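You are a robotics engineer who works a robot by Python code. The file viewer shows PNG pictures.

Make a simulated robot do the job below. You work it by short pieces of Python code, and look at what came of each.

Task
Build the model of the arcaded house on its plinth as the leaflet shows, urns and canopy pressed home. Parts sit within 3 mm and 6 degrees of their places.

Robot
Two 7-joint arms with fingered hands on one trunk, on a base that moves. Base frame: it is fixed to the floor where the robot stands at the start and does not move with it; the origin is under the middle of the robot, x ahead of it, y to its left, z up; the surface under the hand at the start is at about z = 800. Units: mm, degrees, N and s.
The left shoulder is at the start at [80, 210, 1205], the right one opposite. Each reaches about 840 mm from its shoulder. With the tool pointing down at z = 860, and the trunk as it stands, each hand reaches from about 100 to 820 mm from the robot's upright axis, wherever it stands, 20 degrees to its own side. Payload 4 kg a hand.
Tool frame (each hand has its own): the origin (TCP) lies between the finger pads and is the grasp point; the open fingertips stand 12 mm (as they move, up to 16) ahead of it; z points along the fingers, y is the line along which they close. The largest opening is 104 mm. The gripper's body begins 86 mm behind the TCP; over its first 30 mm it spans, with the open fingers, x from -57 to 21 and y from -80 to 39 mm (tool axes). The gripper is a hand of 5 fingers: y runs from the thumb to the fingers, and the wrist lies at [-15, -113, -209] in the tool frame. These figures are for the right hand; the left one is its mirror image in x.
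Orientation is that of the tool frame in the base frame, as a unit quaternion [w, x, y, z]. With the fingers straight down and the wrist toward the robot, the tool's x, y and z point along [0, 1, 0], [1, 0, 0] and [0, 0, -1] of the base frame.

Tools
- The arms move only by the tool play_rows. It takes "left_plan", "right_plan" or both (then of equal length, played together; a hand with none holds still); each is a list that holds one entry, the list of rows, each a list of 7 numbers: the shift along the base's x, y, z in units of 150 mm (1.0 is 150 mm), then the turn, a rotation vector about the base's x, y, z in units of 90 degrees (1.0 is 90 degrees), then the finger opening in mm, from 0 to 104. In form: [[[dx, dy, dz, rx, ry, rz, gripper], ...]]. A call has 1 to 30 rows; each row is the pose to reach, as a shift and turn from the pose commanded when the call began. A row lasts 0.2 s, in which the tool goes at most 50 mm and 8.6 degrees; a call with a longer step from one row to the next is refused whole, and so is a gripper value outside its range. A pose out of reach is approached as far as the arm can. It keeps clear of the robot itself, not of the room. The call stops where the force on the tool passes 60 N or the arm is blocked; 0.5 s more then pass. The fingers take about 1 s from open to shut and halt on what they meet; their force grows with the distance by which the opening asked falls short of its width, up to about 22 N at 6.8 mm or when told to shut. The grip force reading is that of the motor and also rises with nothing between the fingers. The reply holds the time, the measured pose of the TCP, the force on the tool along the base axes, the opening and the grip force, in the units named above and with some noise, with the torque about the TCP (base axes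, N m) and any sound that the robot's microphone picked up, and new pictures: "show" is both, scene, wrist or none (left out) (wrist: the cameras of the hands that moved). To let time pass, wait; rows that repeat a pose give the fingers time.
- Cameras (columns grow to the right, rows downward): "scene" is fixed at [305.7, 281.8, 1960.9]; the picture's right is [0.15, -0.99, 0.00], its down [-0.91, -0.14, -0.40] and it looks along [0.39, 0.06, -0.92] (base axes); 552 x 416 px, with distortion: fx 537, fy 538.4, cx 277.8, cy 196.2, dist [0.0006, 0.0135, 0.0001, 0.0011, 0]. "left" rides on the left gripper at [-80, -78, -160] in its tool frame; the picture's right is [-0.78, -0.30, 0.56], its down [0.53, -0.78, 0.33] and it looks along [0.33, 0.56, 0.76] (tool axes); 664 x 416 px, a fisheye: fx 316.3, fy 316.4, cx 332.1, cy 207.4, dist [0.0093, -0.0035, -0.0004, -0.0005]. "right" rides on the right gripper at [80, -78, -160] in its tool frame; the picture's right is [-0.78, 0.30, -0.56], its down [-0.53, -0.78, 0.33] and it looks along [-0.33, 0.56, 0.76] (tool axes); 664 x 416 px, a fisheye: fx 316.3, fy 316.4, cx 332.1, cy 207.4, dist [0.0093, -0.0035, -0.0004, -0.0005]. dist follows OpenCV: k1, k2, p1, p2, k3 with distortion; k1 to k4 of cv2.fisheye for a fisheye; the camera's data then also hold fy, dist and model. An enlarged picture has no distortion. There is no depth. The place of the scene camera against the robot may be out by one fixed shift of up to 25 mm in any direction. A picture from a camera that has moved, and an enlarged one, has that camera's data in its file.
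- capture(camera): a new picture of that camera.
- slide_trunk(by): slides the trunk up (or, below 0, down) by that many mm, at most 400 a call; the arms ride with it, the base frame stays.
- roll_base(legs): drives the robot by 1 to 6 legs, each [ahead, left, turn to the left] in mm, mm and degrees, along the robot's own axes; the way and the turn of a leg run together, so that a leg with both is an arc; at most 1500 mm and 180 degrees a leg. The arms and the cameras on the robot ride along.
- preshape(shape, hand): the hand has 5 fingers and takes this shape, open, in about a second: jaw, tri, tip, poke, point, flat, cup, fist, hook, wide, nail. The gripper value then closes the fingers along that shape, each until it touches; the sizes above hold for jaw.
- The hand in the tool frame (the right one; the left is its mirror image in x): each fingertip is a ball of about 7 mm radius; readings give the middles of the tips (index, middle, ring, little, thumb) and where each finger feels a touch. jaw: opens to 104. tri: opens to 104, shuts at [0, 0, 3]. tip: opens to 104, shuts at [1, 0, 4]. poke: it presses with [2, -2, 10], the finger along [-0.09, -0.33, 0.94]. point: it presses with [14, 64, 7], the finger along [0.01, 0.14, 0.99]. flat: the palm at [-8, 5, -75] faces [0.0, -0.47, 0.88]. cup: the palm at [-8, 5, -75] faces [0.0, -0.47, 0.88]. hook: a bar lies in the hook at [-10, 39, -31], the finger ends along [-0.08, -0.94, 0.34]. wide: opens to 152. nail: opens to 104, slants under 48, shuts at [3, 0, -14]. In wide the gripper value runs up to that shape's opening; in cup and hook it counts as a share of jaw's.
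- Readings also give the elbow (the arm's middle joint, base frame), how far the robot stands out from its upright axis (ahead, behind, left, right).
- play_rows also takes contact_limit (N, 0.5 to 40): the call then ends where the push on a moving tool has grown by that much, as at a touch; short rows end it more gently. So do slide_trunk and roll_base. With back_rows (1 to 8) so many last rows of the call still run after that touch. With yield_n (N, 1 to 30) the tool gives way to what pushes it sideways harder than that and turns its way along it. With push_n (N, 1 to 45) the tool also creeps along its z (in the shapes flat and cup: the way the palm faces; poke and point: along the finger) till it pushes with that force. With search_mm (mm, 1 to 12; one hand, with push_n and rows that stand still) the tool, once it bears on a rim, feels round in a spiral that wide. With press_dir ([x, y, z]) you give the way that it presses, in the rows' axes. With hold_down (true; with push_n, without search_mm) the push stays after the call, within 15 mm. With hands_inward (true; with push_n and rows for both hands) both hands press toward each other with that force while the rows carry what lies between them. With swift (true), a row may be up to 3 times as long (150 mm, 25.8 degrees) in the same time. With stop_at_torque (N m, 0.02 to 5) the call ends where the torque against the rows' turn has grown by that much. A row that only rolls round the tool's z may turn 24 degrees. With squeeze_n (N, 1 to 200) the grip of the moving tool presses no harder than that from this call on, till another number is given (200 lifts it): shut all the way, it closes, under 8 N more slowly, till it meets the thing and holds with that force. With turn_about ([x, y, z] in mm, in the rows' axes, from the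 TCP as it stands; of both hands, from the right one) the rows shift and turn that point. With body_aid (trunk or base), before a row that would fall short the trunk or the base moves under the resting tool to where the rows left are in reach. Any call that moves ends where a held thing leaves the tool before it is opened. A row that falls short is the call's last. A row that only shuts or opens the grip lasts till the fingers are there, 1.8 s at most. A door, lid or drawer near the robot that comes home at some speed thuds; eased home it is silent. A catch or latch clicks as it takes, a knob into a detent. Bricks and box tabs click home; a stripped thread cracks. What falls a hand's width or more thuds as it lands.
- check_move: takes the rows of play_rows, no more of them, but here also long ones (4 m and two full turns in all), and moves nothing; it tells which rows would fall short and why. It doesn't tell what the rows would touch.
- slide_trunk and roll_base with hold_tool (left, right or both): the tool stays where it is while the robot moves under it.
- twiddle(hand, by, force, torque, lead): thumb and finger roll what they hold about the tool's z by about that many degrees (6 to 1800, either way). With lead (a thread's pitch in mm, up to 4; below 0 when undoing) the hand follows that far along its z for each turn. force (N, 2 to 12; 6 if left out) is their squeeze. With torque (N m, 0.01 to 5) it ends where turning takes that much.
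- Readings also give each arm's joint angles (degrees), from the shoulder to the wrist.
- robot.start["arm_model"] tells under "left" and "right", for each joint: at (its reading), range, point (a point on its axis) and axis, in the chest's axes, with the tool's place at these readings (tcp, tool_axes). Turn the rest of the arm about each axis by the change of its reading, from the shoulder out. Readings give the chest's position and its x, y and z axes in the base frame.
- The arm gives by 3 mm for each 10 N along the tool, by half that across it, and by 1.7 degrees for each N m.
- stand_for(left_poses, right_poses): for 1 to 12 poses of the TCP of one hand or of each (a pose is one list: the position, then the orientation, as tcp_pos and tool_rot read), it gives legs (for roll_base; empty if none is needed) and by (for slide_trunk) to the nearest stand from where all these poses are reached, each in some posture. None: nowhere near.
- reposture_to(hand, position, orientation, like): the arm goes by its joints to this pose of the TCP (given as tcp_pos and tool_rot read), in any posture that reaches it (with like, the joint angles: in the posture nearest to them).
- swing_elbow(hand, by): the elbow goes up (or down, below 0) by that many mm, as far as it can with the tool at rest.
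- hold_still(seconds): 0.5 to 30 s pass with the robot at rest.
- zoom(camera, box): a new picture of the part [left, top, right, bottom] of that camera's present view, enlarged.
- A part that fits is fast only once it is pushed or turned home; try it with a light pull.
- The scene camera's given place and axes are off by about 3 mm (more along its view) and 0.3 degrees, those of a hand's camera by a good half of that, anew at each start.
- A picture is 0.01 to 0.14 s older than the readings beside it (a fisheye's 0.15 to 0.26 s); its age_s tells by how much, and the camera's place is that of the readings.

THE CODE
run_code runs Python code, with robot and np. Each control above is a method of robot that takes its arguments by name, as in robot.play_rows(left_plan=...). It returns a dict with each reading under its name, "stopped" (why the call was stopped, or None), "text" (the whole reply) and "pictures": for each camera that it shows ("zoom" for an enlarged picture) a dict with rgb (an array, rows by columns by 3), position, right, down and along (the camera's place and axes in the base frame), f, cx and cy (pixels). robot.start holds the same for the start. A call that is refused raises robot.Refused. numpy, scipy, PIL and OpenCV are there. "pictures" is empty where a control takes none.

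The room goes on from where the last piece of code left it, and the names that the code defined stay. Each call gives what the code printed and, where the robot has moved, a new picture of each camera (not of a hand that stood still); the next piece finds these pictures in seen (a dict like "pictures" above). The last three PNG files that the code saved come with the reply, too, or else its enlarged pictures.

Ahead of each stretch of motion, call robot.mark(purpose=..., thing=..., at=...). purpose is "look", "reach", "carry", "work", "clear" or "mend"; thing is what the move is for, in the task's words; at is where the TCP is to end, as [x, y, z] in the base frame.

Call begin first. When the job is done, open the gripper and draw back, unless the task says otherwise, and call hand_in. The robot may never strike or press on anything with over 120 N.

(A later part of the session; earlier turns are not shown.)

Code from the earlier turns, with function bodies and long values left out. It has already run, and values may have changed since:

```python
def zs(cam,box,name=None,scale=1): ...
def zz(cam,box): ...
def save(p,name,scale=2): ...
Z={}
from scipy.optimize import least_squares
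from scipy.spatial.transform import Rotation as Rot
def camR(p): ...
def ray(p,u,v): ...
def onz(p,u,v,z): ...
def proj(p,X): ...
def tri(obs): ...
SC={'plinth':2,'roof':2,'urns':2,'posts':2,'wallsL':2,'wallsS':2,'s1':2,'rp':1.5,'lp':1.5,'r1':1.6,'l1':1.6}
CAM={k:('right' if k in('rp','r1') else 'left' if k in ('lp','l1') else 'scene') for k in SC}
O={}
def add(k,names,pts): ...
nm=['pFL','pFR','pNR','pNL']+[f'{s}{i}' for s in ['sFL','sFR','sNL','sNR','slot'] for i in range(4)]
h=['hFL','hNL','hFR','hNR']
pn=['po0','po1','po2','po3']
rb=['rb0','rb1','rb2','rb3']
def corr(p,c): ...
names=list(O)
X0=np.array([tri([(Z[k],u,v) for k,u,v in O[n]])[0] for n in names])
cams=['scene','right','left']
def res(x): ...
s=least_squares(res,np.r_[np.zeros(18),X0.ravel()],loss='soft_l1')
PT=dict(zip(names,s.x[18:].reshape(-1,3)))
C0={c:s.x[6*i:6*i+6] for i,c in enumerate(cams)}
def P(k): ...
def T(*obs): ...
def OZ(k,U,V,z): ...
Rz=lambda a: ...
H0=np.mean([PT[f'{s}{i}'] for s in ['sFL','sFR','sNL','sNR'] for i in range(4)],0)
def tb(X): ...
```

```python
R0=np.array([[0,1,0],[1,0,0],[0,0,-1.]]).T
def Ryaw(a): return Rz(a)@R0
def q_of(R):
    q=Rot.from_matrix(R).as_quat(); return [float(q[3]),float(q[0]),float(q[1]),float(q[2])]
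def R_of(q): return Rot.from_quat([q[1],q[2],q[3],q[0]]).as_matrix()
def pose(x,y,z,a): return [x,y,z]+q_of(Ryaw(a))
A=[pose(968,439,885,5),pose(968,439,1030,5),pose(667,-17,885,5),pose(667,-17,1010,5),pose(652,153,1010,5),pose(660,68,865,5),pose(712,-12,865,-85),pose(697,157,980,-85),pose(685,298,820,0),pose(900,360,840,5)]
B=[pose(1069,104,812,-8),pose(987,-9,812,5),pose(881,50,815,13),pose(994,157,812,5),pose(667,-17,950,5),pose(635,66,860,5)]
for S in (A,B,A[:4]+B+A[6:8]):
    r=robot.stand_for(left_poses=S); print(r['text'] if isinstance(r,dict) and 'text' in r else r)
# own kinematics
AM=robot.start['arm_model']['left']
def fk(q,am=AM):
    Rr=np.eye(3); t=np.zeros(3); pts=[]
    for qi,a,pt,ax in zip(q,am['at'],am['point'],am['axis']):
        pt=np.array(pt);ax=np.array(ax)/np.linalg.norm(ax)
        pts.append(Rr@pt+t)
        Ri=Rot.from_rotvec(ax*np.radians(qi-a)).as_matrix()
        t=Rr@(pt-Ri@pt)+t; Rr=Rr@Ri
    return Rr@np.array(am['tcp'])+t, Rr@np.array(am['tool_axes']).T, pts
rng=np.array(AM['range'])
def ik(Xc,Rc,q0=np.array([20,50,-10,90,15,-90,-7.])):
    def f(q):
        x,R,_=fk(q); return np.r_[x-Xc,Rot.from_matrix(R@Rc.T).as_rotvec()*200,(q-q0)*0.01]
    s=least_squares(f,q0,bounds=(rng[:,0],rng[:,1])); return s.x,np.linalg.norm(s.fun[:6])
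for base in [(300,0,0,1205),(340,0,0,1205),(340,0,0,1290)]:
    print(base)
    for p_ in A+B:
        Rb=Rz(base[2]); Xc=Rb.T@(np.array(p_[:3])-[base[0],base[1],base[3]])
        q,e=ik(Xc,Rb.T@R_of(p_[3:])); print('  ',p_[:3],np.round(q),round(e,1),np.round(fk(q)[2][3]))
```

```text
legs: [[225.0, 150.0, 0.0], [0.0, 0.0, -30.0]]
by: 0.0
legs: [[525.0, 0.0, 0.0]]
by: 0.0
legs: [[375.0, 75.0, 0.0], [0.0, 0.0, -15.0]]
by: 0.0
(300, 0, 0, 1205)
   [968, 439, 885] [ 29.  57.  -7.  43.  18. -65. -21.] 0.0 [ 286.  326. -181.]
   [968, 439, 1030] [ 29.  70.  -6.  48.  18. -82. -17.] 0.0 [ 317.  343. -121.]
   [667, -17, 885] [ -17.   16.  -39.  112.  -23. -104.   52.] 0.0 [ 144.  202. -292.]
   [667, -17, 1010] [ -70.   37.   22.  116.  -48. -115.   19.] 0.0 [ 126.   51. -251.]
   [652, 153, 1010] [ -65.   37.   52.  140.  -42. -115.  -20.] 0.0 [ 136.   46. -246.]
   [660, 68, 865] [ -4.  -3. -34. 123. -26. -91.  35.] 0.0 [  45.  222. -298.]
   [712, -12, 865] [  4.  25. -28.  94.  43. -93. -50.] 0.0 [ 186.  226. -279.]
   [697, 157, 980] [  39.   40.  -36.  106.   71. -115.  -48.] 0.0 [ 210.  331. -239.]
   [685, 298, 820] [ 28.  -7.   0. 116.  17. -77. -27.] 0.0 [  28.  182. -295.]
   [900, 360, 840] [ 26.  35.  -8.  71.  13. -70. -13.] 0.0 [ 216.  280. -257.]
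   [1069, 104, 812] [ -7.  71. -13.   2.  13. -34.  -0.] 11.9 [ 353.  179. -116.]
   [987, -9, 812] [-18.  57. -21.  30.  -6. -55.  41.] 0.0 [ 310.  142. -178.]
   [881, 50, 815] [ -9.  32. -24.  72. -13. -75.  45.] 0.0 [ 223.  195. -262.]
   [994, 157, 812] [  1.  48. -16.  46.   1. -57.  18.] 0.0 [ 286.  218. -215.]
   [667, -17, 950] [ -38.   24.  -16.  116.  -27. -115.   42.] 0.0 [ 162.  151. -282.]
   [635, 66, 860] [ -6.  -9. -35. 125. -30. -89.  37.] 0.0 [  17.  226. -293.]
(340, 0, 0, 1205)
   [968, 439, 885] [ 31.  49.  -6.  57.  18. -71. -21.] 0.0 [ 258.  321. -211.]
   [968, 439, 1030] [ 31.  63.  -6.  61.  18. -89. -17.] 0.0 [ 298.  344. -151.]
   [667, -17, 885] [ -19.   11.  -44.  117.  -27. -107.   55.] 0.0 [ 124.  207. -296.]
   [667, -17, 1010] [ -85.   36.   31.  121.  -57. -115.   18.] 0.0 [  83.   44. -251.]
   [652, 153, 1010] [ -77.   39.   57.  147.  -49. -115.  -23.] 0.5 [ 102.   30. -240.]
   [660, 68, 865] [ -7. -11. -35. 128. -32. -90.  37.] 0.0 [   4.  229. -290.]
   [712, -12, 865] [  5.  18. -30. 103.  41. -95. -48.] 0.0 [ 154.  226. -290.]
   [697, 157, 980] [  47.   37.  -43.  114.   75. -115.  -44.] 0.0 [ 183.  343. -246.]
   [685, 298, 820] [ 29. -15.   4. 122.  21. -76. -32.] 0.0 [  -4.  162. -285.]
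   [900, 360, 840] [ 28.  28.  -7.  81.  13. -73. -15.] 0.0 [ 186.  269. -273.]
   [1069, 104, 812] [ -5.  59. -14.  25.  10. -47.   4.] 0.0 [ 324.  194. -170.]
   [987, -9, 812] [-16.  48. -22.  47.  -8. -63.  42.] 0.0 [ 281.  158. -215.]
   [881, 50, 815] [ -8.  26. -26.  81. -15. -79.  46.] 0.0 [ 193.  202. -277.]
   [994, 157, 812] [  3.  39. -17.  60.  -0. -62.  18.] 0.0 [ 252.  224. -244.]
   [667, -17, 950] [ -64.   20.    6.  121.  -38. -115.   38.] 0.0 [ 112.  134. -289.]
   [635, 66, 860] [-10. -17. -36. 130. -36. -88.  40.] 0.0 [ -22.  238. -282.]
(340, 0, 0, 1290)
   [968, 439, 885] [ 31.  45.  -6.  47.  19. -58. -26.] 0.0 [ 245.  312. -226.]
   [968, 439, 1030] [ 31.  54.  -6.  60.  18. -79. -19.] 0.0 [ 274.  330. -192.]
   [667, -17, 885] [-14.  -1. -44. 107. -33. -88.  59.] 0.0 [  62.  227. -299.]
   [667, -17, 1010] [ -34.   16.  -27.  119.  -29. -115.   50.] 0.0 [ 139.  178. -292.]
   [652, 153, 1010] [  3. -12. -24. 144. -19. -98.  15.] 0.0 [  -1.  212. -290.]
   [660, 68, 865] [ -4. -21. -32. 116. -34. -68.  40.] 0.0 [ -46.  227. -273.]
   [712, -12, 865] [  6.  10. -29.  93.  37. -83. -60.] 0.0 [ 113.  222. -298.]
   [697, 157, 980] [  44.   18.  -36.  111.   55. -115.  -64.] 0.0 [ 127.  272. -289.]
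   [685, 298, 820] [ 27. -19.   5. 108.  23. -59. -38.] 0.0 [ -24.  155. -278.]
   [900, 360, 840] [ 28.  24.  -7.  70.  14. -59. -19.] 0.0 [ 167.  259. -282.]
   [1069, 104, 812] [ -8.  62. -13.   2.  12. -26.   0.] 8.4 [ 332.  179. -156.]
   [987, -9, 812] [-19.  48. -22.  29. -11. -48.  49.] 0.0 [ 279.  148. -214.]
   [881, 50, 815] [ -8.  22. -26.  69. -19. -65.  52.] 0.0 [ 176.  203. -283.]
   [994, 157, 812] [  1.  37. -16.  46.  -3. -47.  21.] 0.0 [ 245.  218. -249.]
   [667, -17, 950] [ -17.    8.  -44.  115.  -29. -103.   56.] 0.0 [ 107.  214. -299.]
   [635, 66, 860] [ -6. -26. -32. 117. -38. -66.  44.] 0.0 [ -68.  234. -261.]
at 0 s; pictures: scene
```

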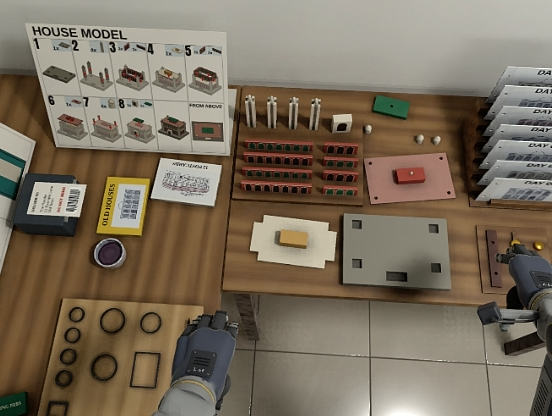

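```python
A=[pose(968,439,895,5),pose(968,439,990,5),pose(982,289,990,5),pose(667,-17,895,5),pose(667,-17,950,5),pose(757,-8,900,5),pose(652,153,950,5),pose(660,68,865,5),pose(660,68,985,5),pose(712,-12,865,-85),pose(712,-12,985,-85),pose(697,157,985,-85),pose(697,157,865,-85),pose(685,298,820,0),pose(900,360,840,5),pose(881,50,815,13),pose(704,72,965,5)]
for base in [(250,30,0,1205),(240,60,-10,1205),(230,0,0,1205)]:
    print(base)
    for p_ in A:
        Rb=Rz(base[2]); Xc=Rb.T@(np.array(p_[:3])-[base[0],base[1],base[3]])
        q,e=ik(Xc,Rb.T@R_of(p_[3:])); print('  ',p_[:3],np.round(q),round(e,1),np.round(fk(q)[2][3]))
b=np.array([250,30,1205.])
q1,_=ik(np.array([968,439,985])-b,Ryaw(5))
q0=np.array(AM['at'])
for s_ in np.linspace(0,1,9):
    x,R,pts=fk(q0+(q1-q0)*s_); print(np.round(x+b),R[:,2],np.round(pts[3]+b))
# card rack & leaflet extents
print(OZ('s1',822,371,900),OZ('s1',822,371,950),T(('s1',751,455),('lp',552,146)))
print(T(('s1',725,481),('lp',553,187)))
print(OZ('r2',425,500,800),OZ('r2',450,0,1000))
```

```text
(250, 30, 0, 1205)
   [968, 439, 895] [ 23.  66.  -7.  27.  17. -58. -17.] 0.0 [ 322.  316. -137.]
   [968, 439, 990] [ 23.  73.  -7.  32.  17. -69. -15.] 0.0 [ 335.  323. -104.]
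   [982, 289, 990] [ 10.  68. -12.  43.  10. -74.   3.] 0.0 [ 343.  261. -129.]
   [667, -17, 895] [ -21.   26.  -34.  101.  -17. -103.   53.] 0.0 [ 192.  177. -275.]
   [667, -17, 950] [ -24.   34.  -32.  103.  -15. -112.   50.] 0.0 [ 223.  157. -257.]
   [757, -8, 900] [-18.  36. -28.  87. -12. -94.  47.] 0.0 [ 233.  168. -253.]
   [652, 153, 950] [   3.   16.  -26.  127.  -11. -109.   23.] 0.0 [ 143.  221. -293.]
   [660, 68, 865] [ -6.  10. -34. 112. -20. -93.  40.] 0.0 [ 115.  216. -298.]
   [660, 68, 985] [ -37.   28.   -0.  118.  -26. -115.   24.] 0.0 [ 178.  133. -272.]
   [712, -12, 865] [ -3.  34. -25.  80.  45. -88. -50.] 0.0 [ 232.  210. -257.]
   [712, -12, 985] [  -5.   47.  -21.   86.   49. -103.  -39.] 0.0 [ 286.  197. -216.]
   [697, 157, 985] [  23.   43.  -24.   95.   62. -115.  -50.] 0.0 [ 252.  290. -230.]
   [697, 157, 865] [  19.   27.  -19.   89.   48. -106.  -69.] 0.0 [ 188.  254. -275.]
   [685, 298, 820] [ 23.   0.  -7. 110.  11. -75. -16.] 0.0 [  59.  203. -299.]
   [900, 360, 840] [ 21.  42. -10.  60.  11. -65.  -7.] 0.0 [ 251.  278. -235.]
   [881, 50, 815] [-14.  44. -22.  54. -12. -70.  48.] 0.0 [ 268.  170. -229.]
   [704, 72, 965] [  -9.   32.  -27.  110.  -10. -110.   36.] 0.0 [ 220.  194. -264.]
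(240, 60, -10, 1205)
   [968, 439, 895] [ 33.  58.  -6.  42.  15. -64. -15.] 0.0 [ 282.  344. -173.]
   [968, 439, 990] [ 33.  66.  -6.  46.  14. -76. -13.] 0.0 [ 300.  356. -137.]
   [982, 289, 990] [ 19.  63. -10.  54.   7. -79.   4.] 0.0 [ 319.  296. -154.]
   [667, -17, 895] [ -17.   25.  -32.  102.  -20. -105.   55.] 0.0 [ 187.  186. -278.]
   [667, -17, 950] [ -19.   33.  -30.  105.  -18. -115.   52.] 0.0 [ 221.  169. -260.]
   [757, -8, 900] [-13.  34. -26.  89. -15. -96.  48.] 0.0 [ 227.  184. -259.]
   [652, 153, 950] [   5.   13.  -24.  131.  -16. -111.   25.] 0.0 [ 126.  221. -296.]
   [660, 68, 865] [ -3.   8. -32. 114. -24. -95.  43.] 0.0 [ 101.  218. -299.]
   [660, 68, 985] [ -42.   28.   11.  120.  -34. -115.   22.] 0.0 [ 166.  124. -274.]
   [712, -12, 865] [  4.  31. -24.  85.  42. -89. -48.] 0.0 [ 214.  227. -266.]
   [712, -12, 985] [   2.   45.  -20.   90.   47. -104.  -36.] 0.0 [ 275.  221. -225.]
   [697, 157, 985] [  34.   41.  -27.  101.   63. -115.  -46.] 0.0 [ 224.  317. -238.]
   [697, 157, 865] [  25.   22.  -15.   95.   45. -107.  -68.] 0.0 [ 162.  254. -284.]
   [685, 298, 820] [ 27.  -6.  -1. 115.  10. -74. -15.] 0.0 [  34.  187. -296.]
   [900, 360, 840] [ 29.  37.  -7.  68.   9. -68.  -7.] 0.0 [ 220.  289. -251.]
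   [881, 50, 815] [ -6.  40. -21.  60. -14. -73.  50.] 0.0 [ 256.  196. -241.]
   [704, 72, 965] [  -5.   29.  -25.  113.  -14. -113.   37.] 0.0 [ 210.  205. -269.]
(230, 0, 0, 1205)
   [968, 439, 895] [ 23.  79.  -5.   2.  20. -46. -25.] 3.2 [343. 326. -75.]
   [968, 439, 990] [ 24.  85.  -6.   9.  19. -59. -21.] 0.0 [348. 330. -46.]
   [982, 289, 990] [ 12.  74. -11.  31.  12. -68.  -1.] 0.0 [ 353.  269. -101.]
   [667, -17, 895] [ -16.   25.  -33.  102.  -16. -100.   48.] 0.0 [ 187.  189. -279.]
   [667, -17, 950] [ -18.   33.  -30.  105.  -13. -110.   45.] 0.0 [ 221.  172. -261.]
   [757, -8, 900] [-14.  35. -26.  87. -10. -92.  42.] 0.0 [ 234.  179. -254.]
   [652, 153, 950] [   7.   17.  -22.  125.   -6. -106.   17.] 0.0 [ 147.  225. -291.]
   [660, 68, 865] [ -2.  10. -30. 112. -17. -90.  34.] 0.0 [ 112.  218. -298.]
   [660, 68, 985] [ -19.   29.  -13.  118.  -16. -115.   25.] 0.0 [ 201.  172. -271.]
   [712, -12, 865] [  0.  36. -23.  77.  46. -90. -55.] 0.0 [ 238.  217. -254.]
   [712, -12, 985] [  -2.   48.  -19.   83.   50. -104.  -44.] 0.0 [ 290.  208. -212.]
   [697, 157, 985] [  26.   46.  -24.   89.   64. -115.  -55.] 0.0 [ 258.  305. -219.]
   [697, 157, 865] [  21.   31.  -17.   84.   48. -107.  -74.] 0.0 [ 204.  263. -267.]
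   [685, 298, 820] [ 27.   6.  -5. 105.  13. -76. -20.] 0.0 [  86.  215. -300.]
   [900, 360, 840] [ 22.  48.  -9.  50.  14. -61. -11.] 0.0 [ 270.  291. -215.]
   [881, 50, 815] [-11.  45. -21.  52. -10. -67.  44.] 0.0 [ 274.  179. -224.]
   [704, 72, 965] [  -5.   32.  -25.  110.   -8. -108.   31.] 0.0 [ 220.  205. -264.]
[ 619.  396. 1122.] [ 0.  0. -1.] [ 384.  501. 1071.]
[586. 436. 976.] [-0.24 -0.32 -0.92] [ 306.  457. 1000.]
[543. 394. 836.] [-0.35 -0.61 -0.71] [264. 378. 947.]
[540. 284. 743.] [-0.37 -0.79 -0.49] [270. 290. 915.]
[600. 164. 719.] [-0.38 -0.85 -0.36] [323. 218. 906.]
[708.  95. 753.] [-0.38 -0.83 -0.41] [406. 186. 920.]
[830. 113. 816.] [-0.3  -0.73 -0.62] [495. 203. 959.]
[931. 230. 890.] [-0.13 -0.46 -0.88] [ 562.  265. 1019.]
[968. 439. 985.] [ 0.  0. -1.] [ 584.  352. 1098.]
[ 859.81 -114.03  900.  ] [833.35 -95.63 950.  ] (array([ 848.6 , -106.06,  802.03]), array([0.8, 0.8]))
(array([829.13, -91.81, 800.54]), array([0.2, 0.2]))
[885.35 484.2  800.  ] [ 984.37  483.7  1000.  ]
at 0 s; pictures: none, as the robot has not moved
```

```python
Z['lf']=zz('scene',[140,20,320,170]); save(Z['lf'],'a.png')
Z['lf2']=zz('left',[170,25,330,185]); save(Z['lf2'],'b.png',1.5)
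SC.update(lf=2,lf2=1.5);CAM.update(lf='scene',lf2='left')
def rows_to(cur,tgt,g): # single long row for check_move
    dR=Rot.from_matrix(R_of(tgt[3:])@R_of(cur[3:]).T).as_rotvec(degrees=True)/90
    return list((np.array(tgt[:3])-cur[:3])/150)+list(dR)+[g]
cur=robot.start['left_tcp_pos']; cur=list(cur)+list(robot.start['left_tool_rot'])
print(robot.check_move(left_plan=[[rows_to(cur,pose(718,409,985,5),40)]])['text'])
```

```text
left hand would fall short: row 1 (row 1: joint 1, 2 at its end (1 is at the shoulder); short by 314.0 mm and 5.0 degrees; another posture of the arm reaches the last pose; with body_aid the robot looks for a place from which the rows are in reach)
left fingertips at the last pose, as now bent (base frame): [[775.0, 407.0, 982.0], [774.0, 424.0, 981.0], [774.0, 441.0, 985.0], [769.0, 456.0, 1005.0], [658.0, 403.0, 983.0]]
at 0 s; pictures: scene, a.png, b.png
```

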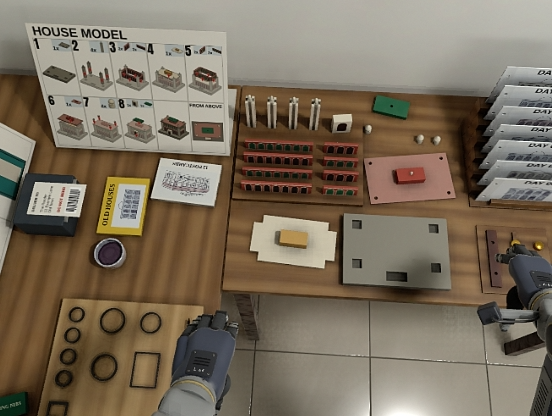

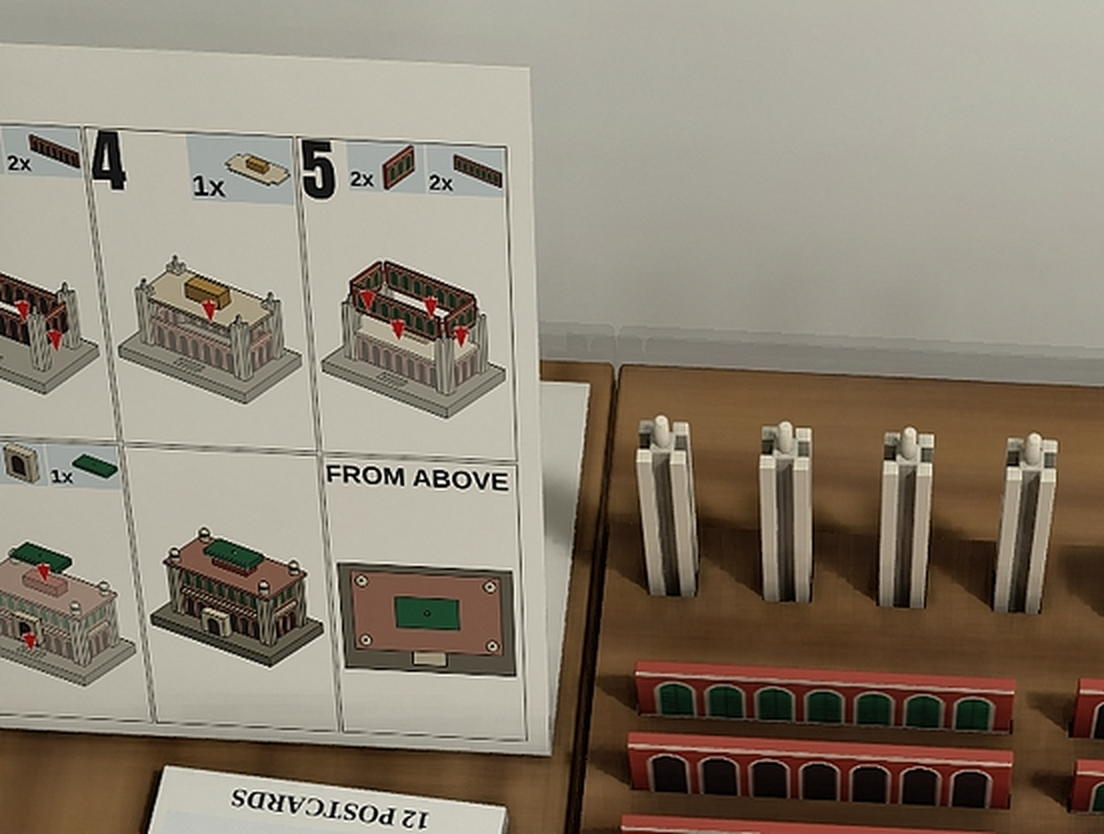

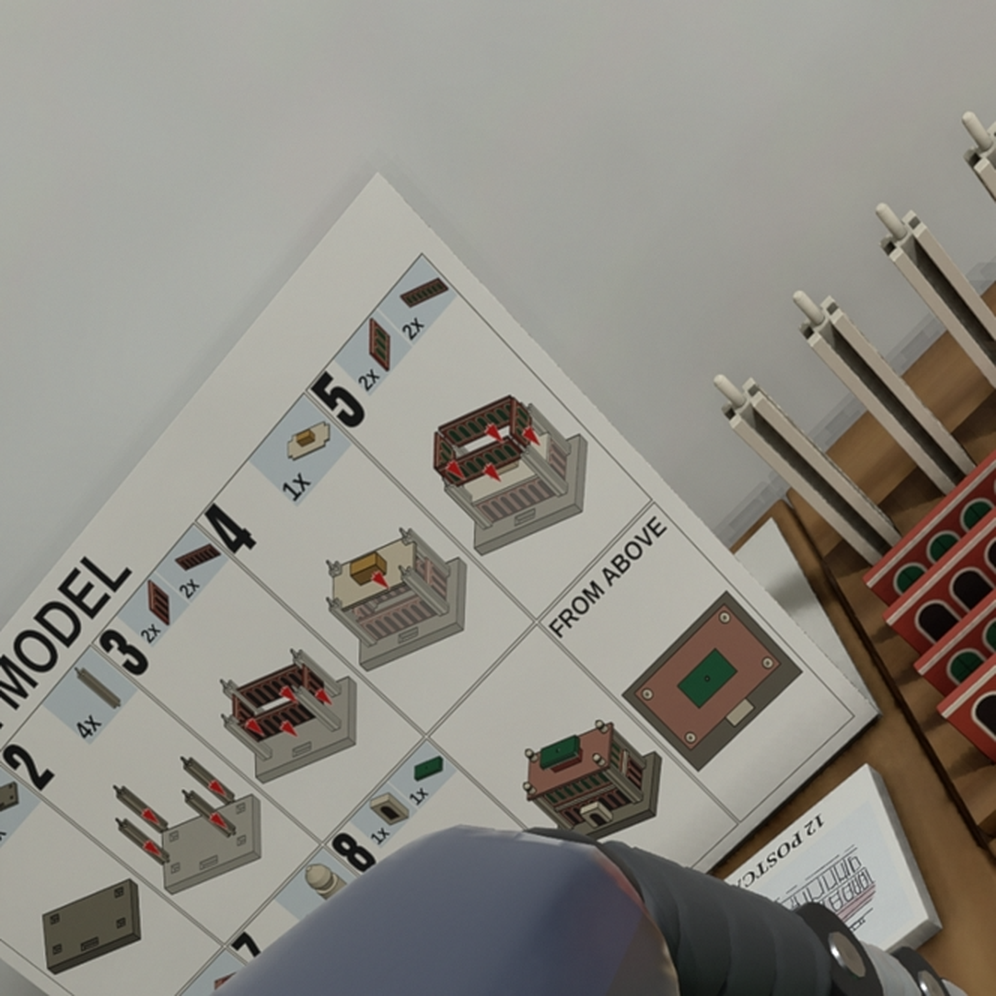

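```python
for n,o in dict(top=[('lf',529,69),('lf2',379,171)],bot=[('lf',551,753),('lf2',880,717)],foot=[('lf',590,384),('lf2',772,518)]).items():
    X,e=T(*o); print(n,X,tb(X),e)
print('table back',OZ('lf',622,366,800),tb(OZ('lf',622,366,800)),'wall foot',tb(OZ('urns',500,100,800)))
ps=corr(robot.start['pictures']['scene'],C0['scene'])
for uv in [(222,291),(440,303),(222,291),(210,416)]: print(uv,onz(ps,*uv,800))
```

```text
top [1027.15  491.88 1065.09] [ 358.97  388.6  1065.09] [0.2 0.2]
bot [881.01 480.7  798.32] [212.42 390.59 798.32] [1.1 1.1]
foot [1069.73  496.51  800.39] [401.79 389.39 800.39] [0.4 0.4]
table back [1081.9   483.36  800.  ] [412.74 375.19 800.  ] wall foot [412.75 -25.36 800.  ]
(222, 291) [552.42 435.7  800.  ]
(440, 303) [595.19 -32.71 800.  ]
(222, 291) [552.42 435.7  800.  ]
(210, 416) [302.04 412.27 800.  ]
at 0 s; pictures: none, as the robot has not moved
```

```python
from scipy.spatial.transform import Slerp
S={'r':robot.start}
def upd(r): S['r']=r; return r
def cur(h='left'):
    r=S['r']; return np.array(r[h+'_tcp_pos'],float),R_of(r[h+'_tool_rot'])
def brief(r,h='left'):
    keys=[h+'_'+k for k in ['tcp_pos','contact_force','moment','finger_gap','finger_force','joint angles']]
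    R=R_of(r[h+'_tool_rot']); e=Rot.from_matrix(R@R0.T).as_euler('xyz',degrees=True)
    print('t',r['time'],'stop',r['stopped'],'| rpy',e,'|',' '.join(f"{k[len(h)+1:]}={r[k]}" for k in keys))
    for l in r['text'].split('\n'):
        if any(w in l.lower() for w in ['sound','click','heard','touch','short','thud','sank','went']): print('   >>',l)
def mkpath(way,h='left',v=44,w=7.5,blend=25,g0=None,ease=True):
    """way: list of (pos,R,grip). corners rounded; returns rows"""
    p0,Rc=cur(h); g0=way[0][2] if g0 is None else g0
    W=[(p0,Rc,g0)]+[(np.array(a,float),b,c) for a,b,c in way]
    Ps=[];Rs=[];Gs=[]
    for (a,Ra,ga),(b,Rb,gb) in zip(W[:-1],W[1:]):
        ang=np.degrees(Rot.from_matrix(Rb@Ra.T).magnitude())
        n=max(1,int(np.ceil(max(np.linalg.norm(b-a),ang*v/w))))
        sl=Slerp([0,1],Rot.from_matrix([Ra,Rb])); t=np.arange(1,n+1)/n
        Ps+=list(a+(b-a)*t[:,None]); Rs+=list((sl(t)*Rot.from_matrix(Rc).inv()).as_rotvec(degrees=True)); Gs+=list(ga+(gb-ga)*t)
    D=np.c_[np.array(Ps)-p0,np.array(Rs),Gs]; D=np.r_[[[0,0,0,0,0,0,g0]],D]
    if blend and len(way)>1:
        k=int(min(blend,len(D)-1)); ker=np.hanning(2*k+3)[1:-1]; ker/=ker.sum()
        E=np.r_[2*D[0]-D[k:0:-1],D,2*D[-1]-D[-2:-k-2:-1]]
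        D=np.stack([np.convolve(E[:,i],ker,'valid') for i in range(7)],1)
    L=len(D)-1
    for n in range(1,31):
        wts=np.ones(n)
        if ease: wts=np.minimum(1,np.minimum((np.arange(n)+1)/2.5,(n-np.arange(n))/3.2))
        if wts.max()/wts.sum()*L<=v: break
    s_=np.cumsum(wts)/wts.sum()*L
    O_=np.stack([np.interp(s_,np.arange(L+1),D[:,i]) for i in range(7)],1)
    return [[float(x) for x in np.r_[o[:3]/150,o[3:6]/90,np.clip(o[6],0,104)]] for o in O_]
def go(way,h='left',v=44,w=7.5,blend=25,g0=None,ease=True,hold=0,check=True,**kw):
    rows=mkpath(way,h,v,w,blend,g0,ease); rows=rows+[rows[-1]]*hold
    if check:
        t=robot.check_move(**{h+'_plan':[rows]})['text']
        if 'would fall short' in t: print('CHECK:',t); raise RuntimeError('short')
    r=upd(robot.play_rows(**{h+'_plan':[rows]},**kw)); brief(r,h); return r
def Rlean(yaw,lean): return Rz(yaw)@Rot.from_euler('x',lean,degrees=True).as_matrix()@R0
print(Rlean(5,20)@[0,0,-100])
robot.mark(purpose='clear',thing='right hand, out of the way of the plinth',at=[380,-290,1060])
r=go([([380,-290,1060],Ryaw(40),104)],h='right')
robot.mark(purpose='reach',thing='first post',at=[600,350,1040])
r=upd(robot.preshape(shape='tip',hand='left')); print(r['left_fingertips'])
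b=np.array([0,0,1205.]); ql,_=ik(np.array([600,350,1040])-b,Rlean(5,20)); print(ql)
r=upd(robot.reposture_to(hand='left',position=[600,350,1040],orientation=q_of(Rlean(5,20)),like=[float(x) for x in ql])); print(r['text'])
```

```text
[  2.98 -34.07  93.97]
t 3.3 stop None | rpy [ 0.15 -0.06 39.95] | tcp_pos=[379.0, -290.5, 1060.5] contact_force=[-0.4, 0.4, -0.5] moment=[-0.01, -0.01, -0.01] finger_gap=103.7 finger_force=0.1 joint angles=[-22.7, 104.3, 83.4, 116.3, -77.4, -114.7, -128.2]
[[0.5, 55.7, 4.1], [9.0, -3.3, -42.8], [26.1, -7.7, -51.8], [36.2, -9.1, -56.4], [0.9, -59.4, 2.1]]
[ 22.43  54.88 -18.59  82.99   0.02 -97.58  -7.87]
Traceback (most recent call last):
  File "code16", line 48, in <module>
    r=upd(robot.reposture_to(hand='left',position=[600,350,1040],orientation=q_of(Rlean(5,20)),like=[float(x) for x in ql])); print(r['text'])
          ~~~~~~~~~~~~~~~~~~^^^^^^^^^^^^^^^^^^^^^^^^^^^^^^^^^^^^^^^^^^^^^^^^^^^^^^^^^^^^^^^^^^^^^^^^^^^^^^^^^^^^^^^^^^^^^^^
Refused: it found no way there; nothing moved
at 4 s; pictures: scene, right
```

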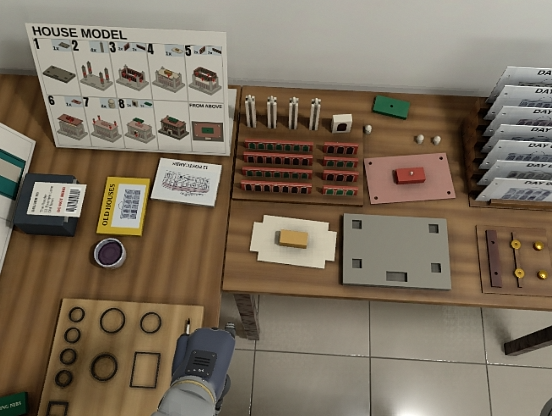

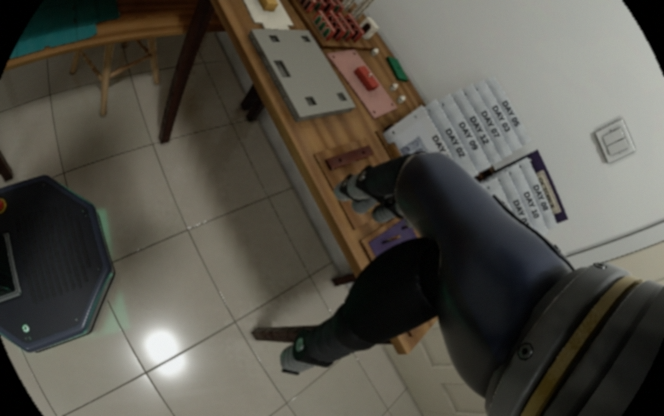

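```python
q0=np.array(S['r']['left_joint angles']); print(q0,S['r']['chest position'])
x0=fk(q0)[0]
def pathq(q0,q1):
    X=np.array([fk(q0+(q1-q0)*s_)[0] for s_ in np.linspace(0,1,15)])
    d=X[-1]-X[0]; t=np.clip((X-X[0])@d/(d@d),0,1)
    return np.linalg.norm(X-X[0]-t[:,None]*d,axis=1).max(), min(X[0,2],X[-1,2])-X[:,2].min(), X
out=[]
for x in (380,440,500):
  for y in (200,280,350):
    for z in (900,940,980):
        q1,e=ik(np.array([x,y,z])-b,Rlean(5,10))
        dv,sk,X=pathq(q0,q1); out.append((x,y,z,round(e,1),round(dv),round(sk),np.round(q1)))
for o in out: print(o)
```

```text
[-104.4  -66.1  146.9  117.5   70.8 -115.4   15.3] [2.3, 0.6, 1204.5]
(380, 200, 900, np.float64(0.0), 233, 100, array([  9.,  -1., -21., 130., -18., -94.,   6.]))
(380, 200, 940, np.float64(0.0), 237, 120, array([  10.,    8.,  -23.,  133.,  -16., -106.,    6.]))
(380, 200, 980, np.float64(0.0), 215, 131, array([ -24.,   18.,   13.,  134.,  -23., -115.,   -5.]))
(380, 280, 900, np.float64(0.0), 202, 91, array([ 21.,  -1.,  -9., 130.,  -4., -91., -12.]))
(380, 280, 940, np.float64(0.0), 210, 112, array([  22.,    7.,  -11.,  133.,   -3., -102.,  -11.]))
(380, 280, 980, np.float64(0.0), 223, 136, array([  24.,   18.,  -13.,  134.,   -1., -114.,   -9.]))
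(380, 350, 900, np.float64(0.0), 194, 90, array([ 31.,   4.,  -1., 125.,   7., -91., -26.]))
(380, 350, 940, np.float64(0.0), 209, 111, array([  33.,   12.,   -3.,  128.,    8., -102.,  -24.]))
(380, 350, 980, np.float64(0.0), 230, 136, array([  35.,   21.,   -5.,  129.,    9., -112.,  -21.]))
(440, 200, 900, np.float64(0.0), 261, 116, array([ 11.,  10., -22., 118., -14., -94.,   8.]))
(440, 200, 940, np.float64(0.0), 269, 137, array([  11.,   18.,  -23.,  121.,  -12., -104.,    8.]))
(440, 200, 980, np.float64(0.0), 280, 159, array([  11.,   27.,  -23.,  122.,   -9., -113.,    8.]))
(440, 280, 900, np.float64(0.0), 244, 110, array([ 21.,  10., -13., 118.,  -4., -91.,  -7.]))
(440, 280, 940, np.float64(0.0), 254, 132, array([  22.,   17.,  -14.,  121.,   -3., -100.,   -7.]))
(440, 280, 980, np.float64(0.0), 268, 155, array([  22.,   26.,  -15.,  122.,   -1., -110.,   -5.]))
(440, 350, 900, np.float64(0.0), 242, 109, array([ 29.,  13.,  -6., 114.,   4., -90., -20.]))
(440, 350, 940, np.float64(0.0), 257, 132, array([ 30.,  20.,  -8., 117.,   5., -98., -18.]))
(440, 350, 980, np.float64(0.0), 275, 156, array([  31.,   28.,   -9.,  118.,    7., -107.,  -16.]))
(500, 200, 900, np.float64(0.0), 293, 132, array([ 11.,  21., -22., 106., -10., -92.,  10.]))
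(500, 200, 940, np.float64(0.0), 301, 154, array([  11.,   27.,  -22.,  108.,   -8., -100.,   10.]))
(500, 200, 980, np.float64(0.0), 312, 177, array([  10.,   34.,  -22.,  109.,   -6., -107.,   10.]))
(500, 280, 900, np.float64(0.0), 286, 127, array([ 20.,  20., -15., 106.,  -3., -89.,  -3.]))
(500, 280, 940, np.float64(0.0), 298, 150, array([ 20.,  26., -16., 108.,  -2., -97.,  -3.]))
(500, 280, 980, np.float64(0.0), 311, 173, array([  20.,   33.,  -16.,  109.,    0., -104.,   -2.]))
(500, 350, 900, np.float64(0.0), 289, 128, array([ 28.,  23., -10., 102.,   3., -87., -14.]))
(500, 350, 940, np.float64(0.0), 304, 151, array([ 28.,  28., -11., 105.,   4., -94., -13.]))
(500, 350, 980, np.float64(0.0), 319, 175, array([  29.,   35.,  -11.,  106.,    6., -101.,  -12.]))
at 4 s; pictures: none, as the robot has not moved
```

```python
p0,Rc=cur(); c=list(p0)+q_of(Rc)
def chk(*ps):
    t=robot.check_move(left_plan=[[rows_to(c,p_,40) for p_ in ps]])['text']; return t.split('\n')[0][:260]
end=[680,370,1000]+q_of(Rlean(5,20))
for mid in [(380,280,890),(360,200,890),(400,200,870),(420,150,900),(330,280,900),(380,100,900),(450,250,950)]:
    print(mid,chk(pose(*mid,0),end))
```

```text
(380, 280, 890) left hand would fall short: row 2 (row 2: joint 1, 2 at its end (1 is at the shoulder); short by 213.0 mm and 14.0 degrees; another posture of the arm reaches the last pose; with body_aid the robot looks for a place from which the rows are in reach)
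(360, 200, 890) left hand would fall short: row 2 (row 2: joint 1 at its end (1 is at the shoulder); short by 292.0 mm and 15.0 degrees; another posture of the arm reaches the last pose; with body_aid the robot looks for a place from which the rows are in reach)
(400, 200, 870) left hand would fall short: row 2 (row 2: joint 1 at its end (1 is at the shoulder); short by 298.0 mm and 17.0 degrees; another posture of the arm reaches the last pose; with body_aid the robot looks for a place from which the rows are in reach)
(420, 150, 900) left hand would fall short: row 1, 2 (row 1: joint 1, 2 at its end (1 is at the shoulder); short by 102.0 mm and 0.0 degrees; another posture of the arm reaches the last pose; with body_aid the robot looks for a place from which the rows are in reach)
(330, 280, 900) every row is in reach
(380, 100, 900) left hand would fall short: row 1, 2 (row 1: joint 1, 2 at its end (1 is at the shoulder); short by 152.0 mm and 0.0 degrees; another posture of the arm reaches the last pose; with body_aid the robot looks for a place from which the rows are in reach)
(450, 250, 950) left hand would fall short: row 2 (row 2: joint 1, 2 at its end (1 is at the shoulder); short by 263.0 mm and 20.0 degrees; another posture of the arm reaches the last pose; with body_aid the robot looks for a place from which the rows are in reach)
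at 4 s; pictures: scene
```

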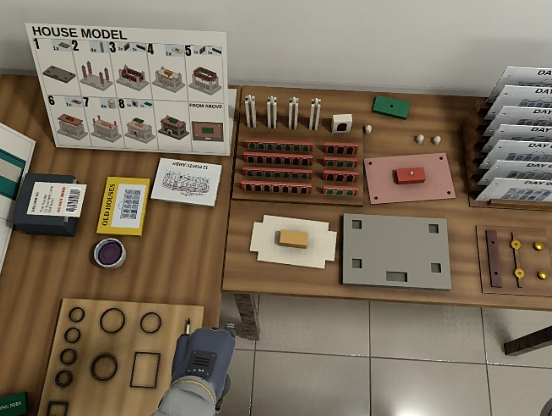

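```python
for mid in [(330,280,900),(330,290,920),(330,300,940),(315,280,895),(340,300,910)]:
  for bl in (25,):
    rows=mkpath([(mid,Ryaw(0),70),([600,350,1030],Rlean(5,20),36)],g0=104,blend=bl)
    ex=[rows_to(c,list(x)+q_of(R),36) for x,R in [([708,409,895],Rlean(5,20)),([708,409,990],Rlean(5,20)),([407,-47,895],Ryaw(5)),([452,-42,985],Ryaw(-85))]]
    print(mid,len(rows),robot.check_move(left_plan=[rows+ex])['text'].split('\n')[0][:250])
```

```text
(330, 280, 900) 15 left hand would fall short: row 11, 12, 13, 14, 15, 16, 17, 18, 19 (row 11: joint 1, 2 at its end (1 is at the shoulder); short by 31.0 mm and 2.0 degrees; another posture of the arm reaches the last pose; with body_aid the robot looks for a place fr
(330, 290, 920) 14 left hand would fall short: row 10, 11, 12, 13, 14, 15, 16, 17, 18 (row 10: joint 1, 2 at its end (1 is at the shoulder); short by 23.0 mm and 2.0 degrees; another posture of the arm reaches the last pose; with body_aid the robot looks for a place fr
(330, 300, 940) 13 left hand would fall short: row 9, 10, 11, 12, 13, 14, 15, 16, 17 (row 9: joint 1, 2 at its end (1 is at the shoulder); short by 17.0 mm and 1.0 degrees; another posture of the arm reaches the last pose; with body_aid the robot looks for a place from
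(315, 280, 895) 15 left hand would fall short: row 11, 12, 13, 14, 15, 16, 17, 18, 19 (row 11: joint 1, 2 at its end (1 is at the shoulder); short by 27.0 mm and 2.0 degrees; another posture of the arm reaches the last pose; with body_aid the robot looks for a place fr
(340, 300, 910) 14 left hand would fall short: row 10, 11, 12, 13, 14, 15, 16, 17, 18 (row 10: joint 1, 2 at its end (1 is at the shoulder); short by 21.0 mm and 1.0 degrees; another posture of the arm reaches the last pose; with body_aid the robot looks for a place fr
at 4 s; pictures: scene
```

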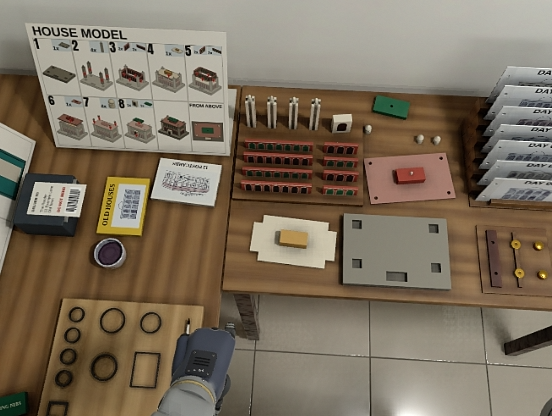

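```python
ex=[rows_to(c,list(x)+q_of(R),36) for x,R in [([708,409,895],Rlean(5,20)),([708,409,990],Rlean(5,20)),([407,-47,895],Ryaw(5)),([452,-42,985],Ryaw(-85))]]
for mid in [(300,280,880),(300,250,880),(280,280,900),(330,280,870),(300,300,860),(270,260,880),(330,250,880)]:
  for bl in (0,20):
    rows=mkpath([(mid,Ryaw(0),70),([600,350,1030],Rlean(5,20),36)],g0=104,blend=bl)
    print(mid,bl,len(rows),robot.check_move(left_plan=[rows+ex])['text'].split('\n')[0][:150])
```

```text
(300, 280, 880) 0 16 left hand would fall short: row 12, 13, 14, 15, 16, 17, 18, 19, 20 (row 12: joint 1, 2 at its end (1 is at the shoulder); short by 28.0 mm and 2.0 deg
(300, 280, 880) 20 16 left hand would fall short: row 12, 13, 14, 15, 16, 17, 18, 19, 20 (row 12: joint 1, 2 at its end (1 is at the shoulder); short by 28.0 mm and 2.0 deg
(300, 250, 880) 0 17 left hand would fall short: row 12, 13, 14, 15, 16, 17, 18, 19, 20, 21 (row 12: joint 1, 2 at its end (1 is at the shoulder); short by 6.0 mm and 0.0 
(300, 250, 880) 20 17 left hand would fall short: row 12, 13, 14, 15, 16, 17, 18, 19, 20, 21 (row 12: joint 1, 2 at its end (1 is at the shoulder); short by 6.0 mm and 0.0 
(280, 280, 900) 0 16 left hand would fall short: row 12, 13, 14, 15, 16, 17, 18, 19, 20 (row 12: joint 1, 2 at its end (1 is at the shoulder); short by 28.0 mm and 2.0 deg
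(280, 280, 900) 20 16 left hand would fall short: row 12, 13, 14, 15, 16, 17, 18, 19, 20 (row 12: joint 1, 2 at its end (1 is at the shoulder); short by 28.0 mm and 2.0 deg
(330, 280, 870) 0 16 left hand would fall short: row 12, 13, 14, 15, 16, 17, 18, 19, 20 (row 12: joint 1, 2 at its end (1 is at the shoulder); short by 32.0 mm and 2.0 deg
(330, 280, 870) 20 16 left hand would fall short: row 12, 13, 14, 15, 16, 17, 18, 19, 20 (row 12: joint 1, 2 at its end (1 is at the shoulder); short by 32.0 mm and 2.0 deg
(300, 300, 860) 0 17 left hand would fall short: row 13, 14, 15, 16, 17, 18, 19, 20, 21 (row 13: joint 1, 2 at its end (1 is at the shoulder); short by 25.0 mm and 2.0 deg
(300, 300, 860) 20 17 left hand would fall short: row 13, 14, 15, 16, 17, 18, 19, 20, 21 (row 13: joint 1, 2 at its end (1 is at the shoulder); short by 25.0 mm and 2.0 deg
(270, 260, 880) 0 17 left hand would fall short: row 6, 7, 13, 14, 15, 16, 17, 18, 19, 20, 21 (row 6: the arm would meet the robot's body; short by 9.0 mm and 0.0 degrees;
(270, 260, 880) 20 17 left hand would fall short: row 6, 7, 13, 14, 15, 16, 17, 18, 19, 20, 21 (row 6: the arm would meet the robot's body; short by 9.0 mm and 0.0 degrees;
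(330, 250, 880) 0 16 left hand would fall short: row 11, 12, 13, 14, 15, 16, 17, 18, 19, 20 (row 11: joint 1, 2 at its end (1 is at the shoulder); short by 6.0 mm and 0.0 
(330, 250, 880) 20 16 left hand would fall short: row 11, 12, 13, 14, 15, 16, 17, 18, 19, 20 (row 11: joint 1, 2 at its end (1 is at the shoulder); short by 6.0 mm and 0.0
at 4 s; pictures: scene
```

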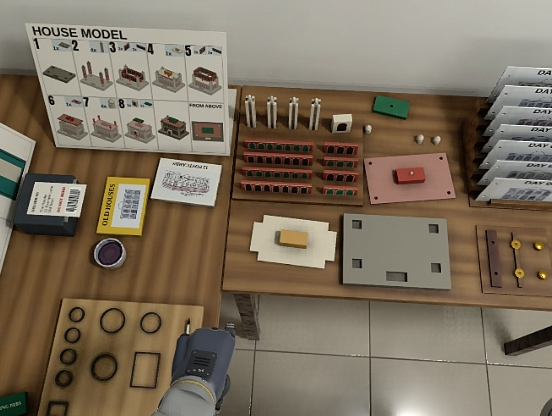

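```python
for tg in [(520,300,980),(480,300,950),(440,300,930),(400,300,910),(380,300,890),(360,300,870)]:
    ql,e=ik(np.array(tg)-b,Rlean(5,10))
    robot.mark(purpose='reach',thing='first post',at=list(tg))
    try:
        r=upd(robot.reposture_to(hand='left',position=list(tg),orientation=q_of(Rlean(5,10)),like=[float(x) for x in ql])); print(tg,r['text']); break
    except robot.Refused as ex_: print(tg,ex_)
```

```text
(520, 300, 980) it found no way there; nothing moved
(480, 300, 950) time: 9.7
left_tcp_pos: [480.3, 300.4, 950.0]
left_tool_rot: [-0.064, 0.671, 0.736, 0.061]
left_contact_force: [0.7, 0.4, 0.0]
left_moment: [0.01, 0.02, -0.01]
left_finger_gap: 101.4
left_finger_force: 0.2
left_shape: tip
left_fingertips: [[0.5, 55.7, 4.1], [7.9, -2.8, -47.7], [25.2, -6.6, -54.6], [36.1, -9.4, -61.0], [-0.2, -60.5, 2.3]]
left_joint angles: [22.2, 25.0, -12.8, 113.5, -0.5, -99.9, -7.2]
left_elbow: [178.9, 255.5, 921.6]
right_tcp_pos: [378.8, -291.4, 1059.3]
right_tool_rot: [-0.001, 0.423, 0.906, 0.001]
right_contact_force: [0.2, 0.3, -0.6]
right_moment: [0.01, 0.01, 0.02]
right_finger_gap: 103.7
right_finger_force: 0.1
right_shape: jaw
right_fingertips: [[6.3, 57.6, 2.6], [-10.2, 59.1, 4.2], [-27.6, 58.8, 0.0], [-42.3, 56.6, -18.7], [0.1, -59.8, 3.0]]
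right_joint angles: [-22.7, 104.6, 83.0, 116.3, -77.7, -115.0, -128.1]
right_elbow: [343.7, -80.4, 1278.3]
trunk travel left (down, up): [-580.0, 260.0]
robot x, y, heading: [0.5, 1.6, -0.1]
stands out: [546.0, 270.0, 349.0, 425.0]
chest position: [3.1, 0.2, 1202.9]
chest axes: [[1.0, 0.0, -0.0024], [0.0, 1.0, -0.0003], [0.0024, 0.0003, 1.0]]
at 10 s; pictures: scene, left
```

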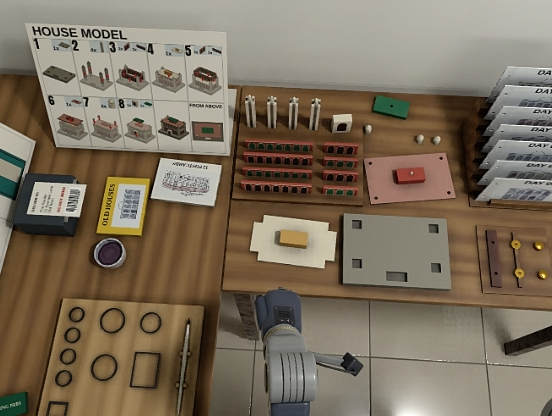

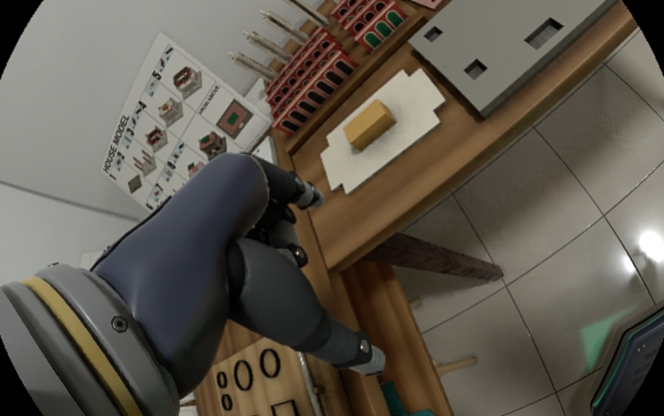

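```python
L=[]
for i in range(6):
    r=robot.capture(camera='left'); p=r['pictures']['left']
    if i==0: print(r.keys())
    L.append(np.r_[p['position'],np.degrees(p['along']),np.degrees(p['right'])])
print(np.array(L))
Z['lA']=zz('left',[400,0,640,130]); save(Z['lA'],'a.png',1.5)
Z['hand']=zz('left',[220,140,400,390]); save(Z['hand'],'b.png',1.2)
save(zz('scene',[230,280,380,416]),'c.png',1.5)
print(Z['lA']['position'],Z['hand']['position'])
```

```text
dict_keys(['stopped', 'text', 'taken', 'pictures'])
[[ 412.2   186.3  1093.3    29.38   29.35  -39.48  -13.4   -39.47  -39.3 ]
 [ 412.2   186.3  1093.3    29.38   29.35  -39.48  -13.4   -39.47  -39.3 ]
 [ 412.2   186.3  1093.3    29.38   29.35  -39.48  -13.4   -39.47  -39.3 ]
 [ 412.2   186.3  1093.3    29.38   29.35  -39.48  -13.4   -39.47  -39.3 ]
 [ 412.2   186.3  1093.3    29.38   29.35  -39.48  -13.4   -39.47  -39.3 ]
 [ 412.2   186.3  1093.3    29.38   29.35  -39.48  -13.4   -39.47  -39.3 ]]
[ 412.2  186.3 1093.3] [ 412.2  186.3 1093.3]
at 10 s; pictures: a.png, b.png, c.png
```

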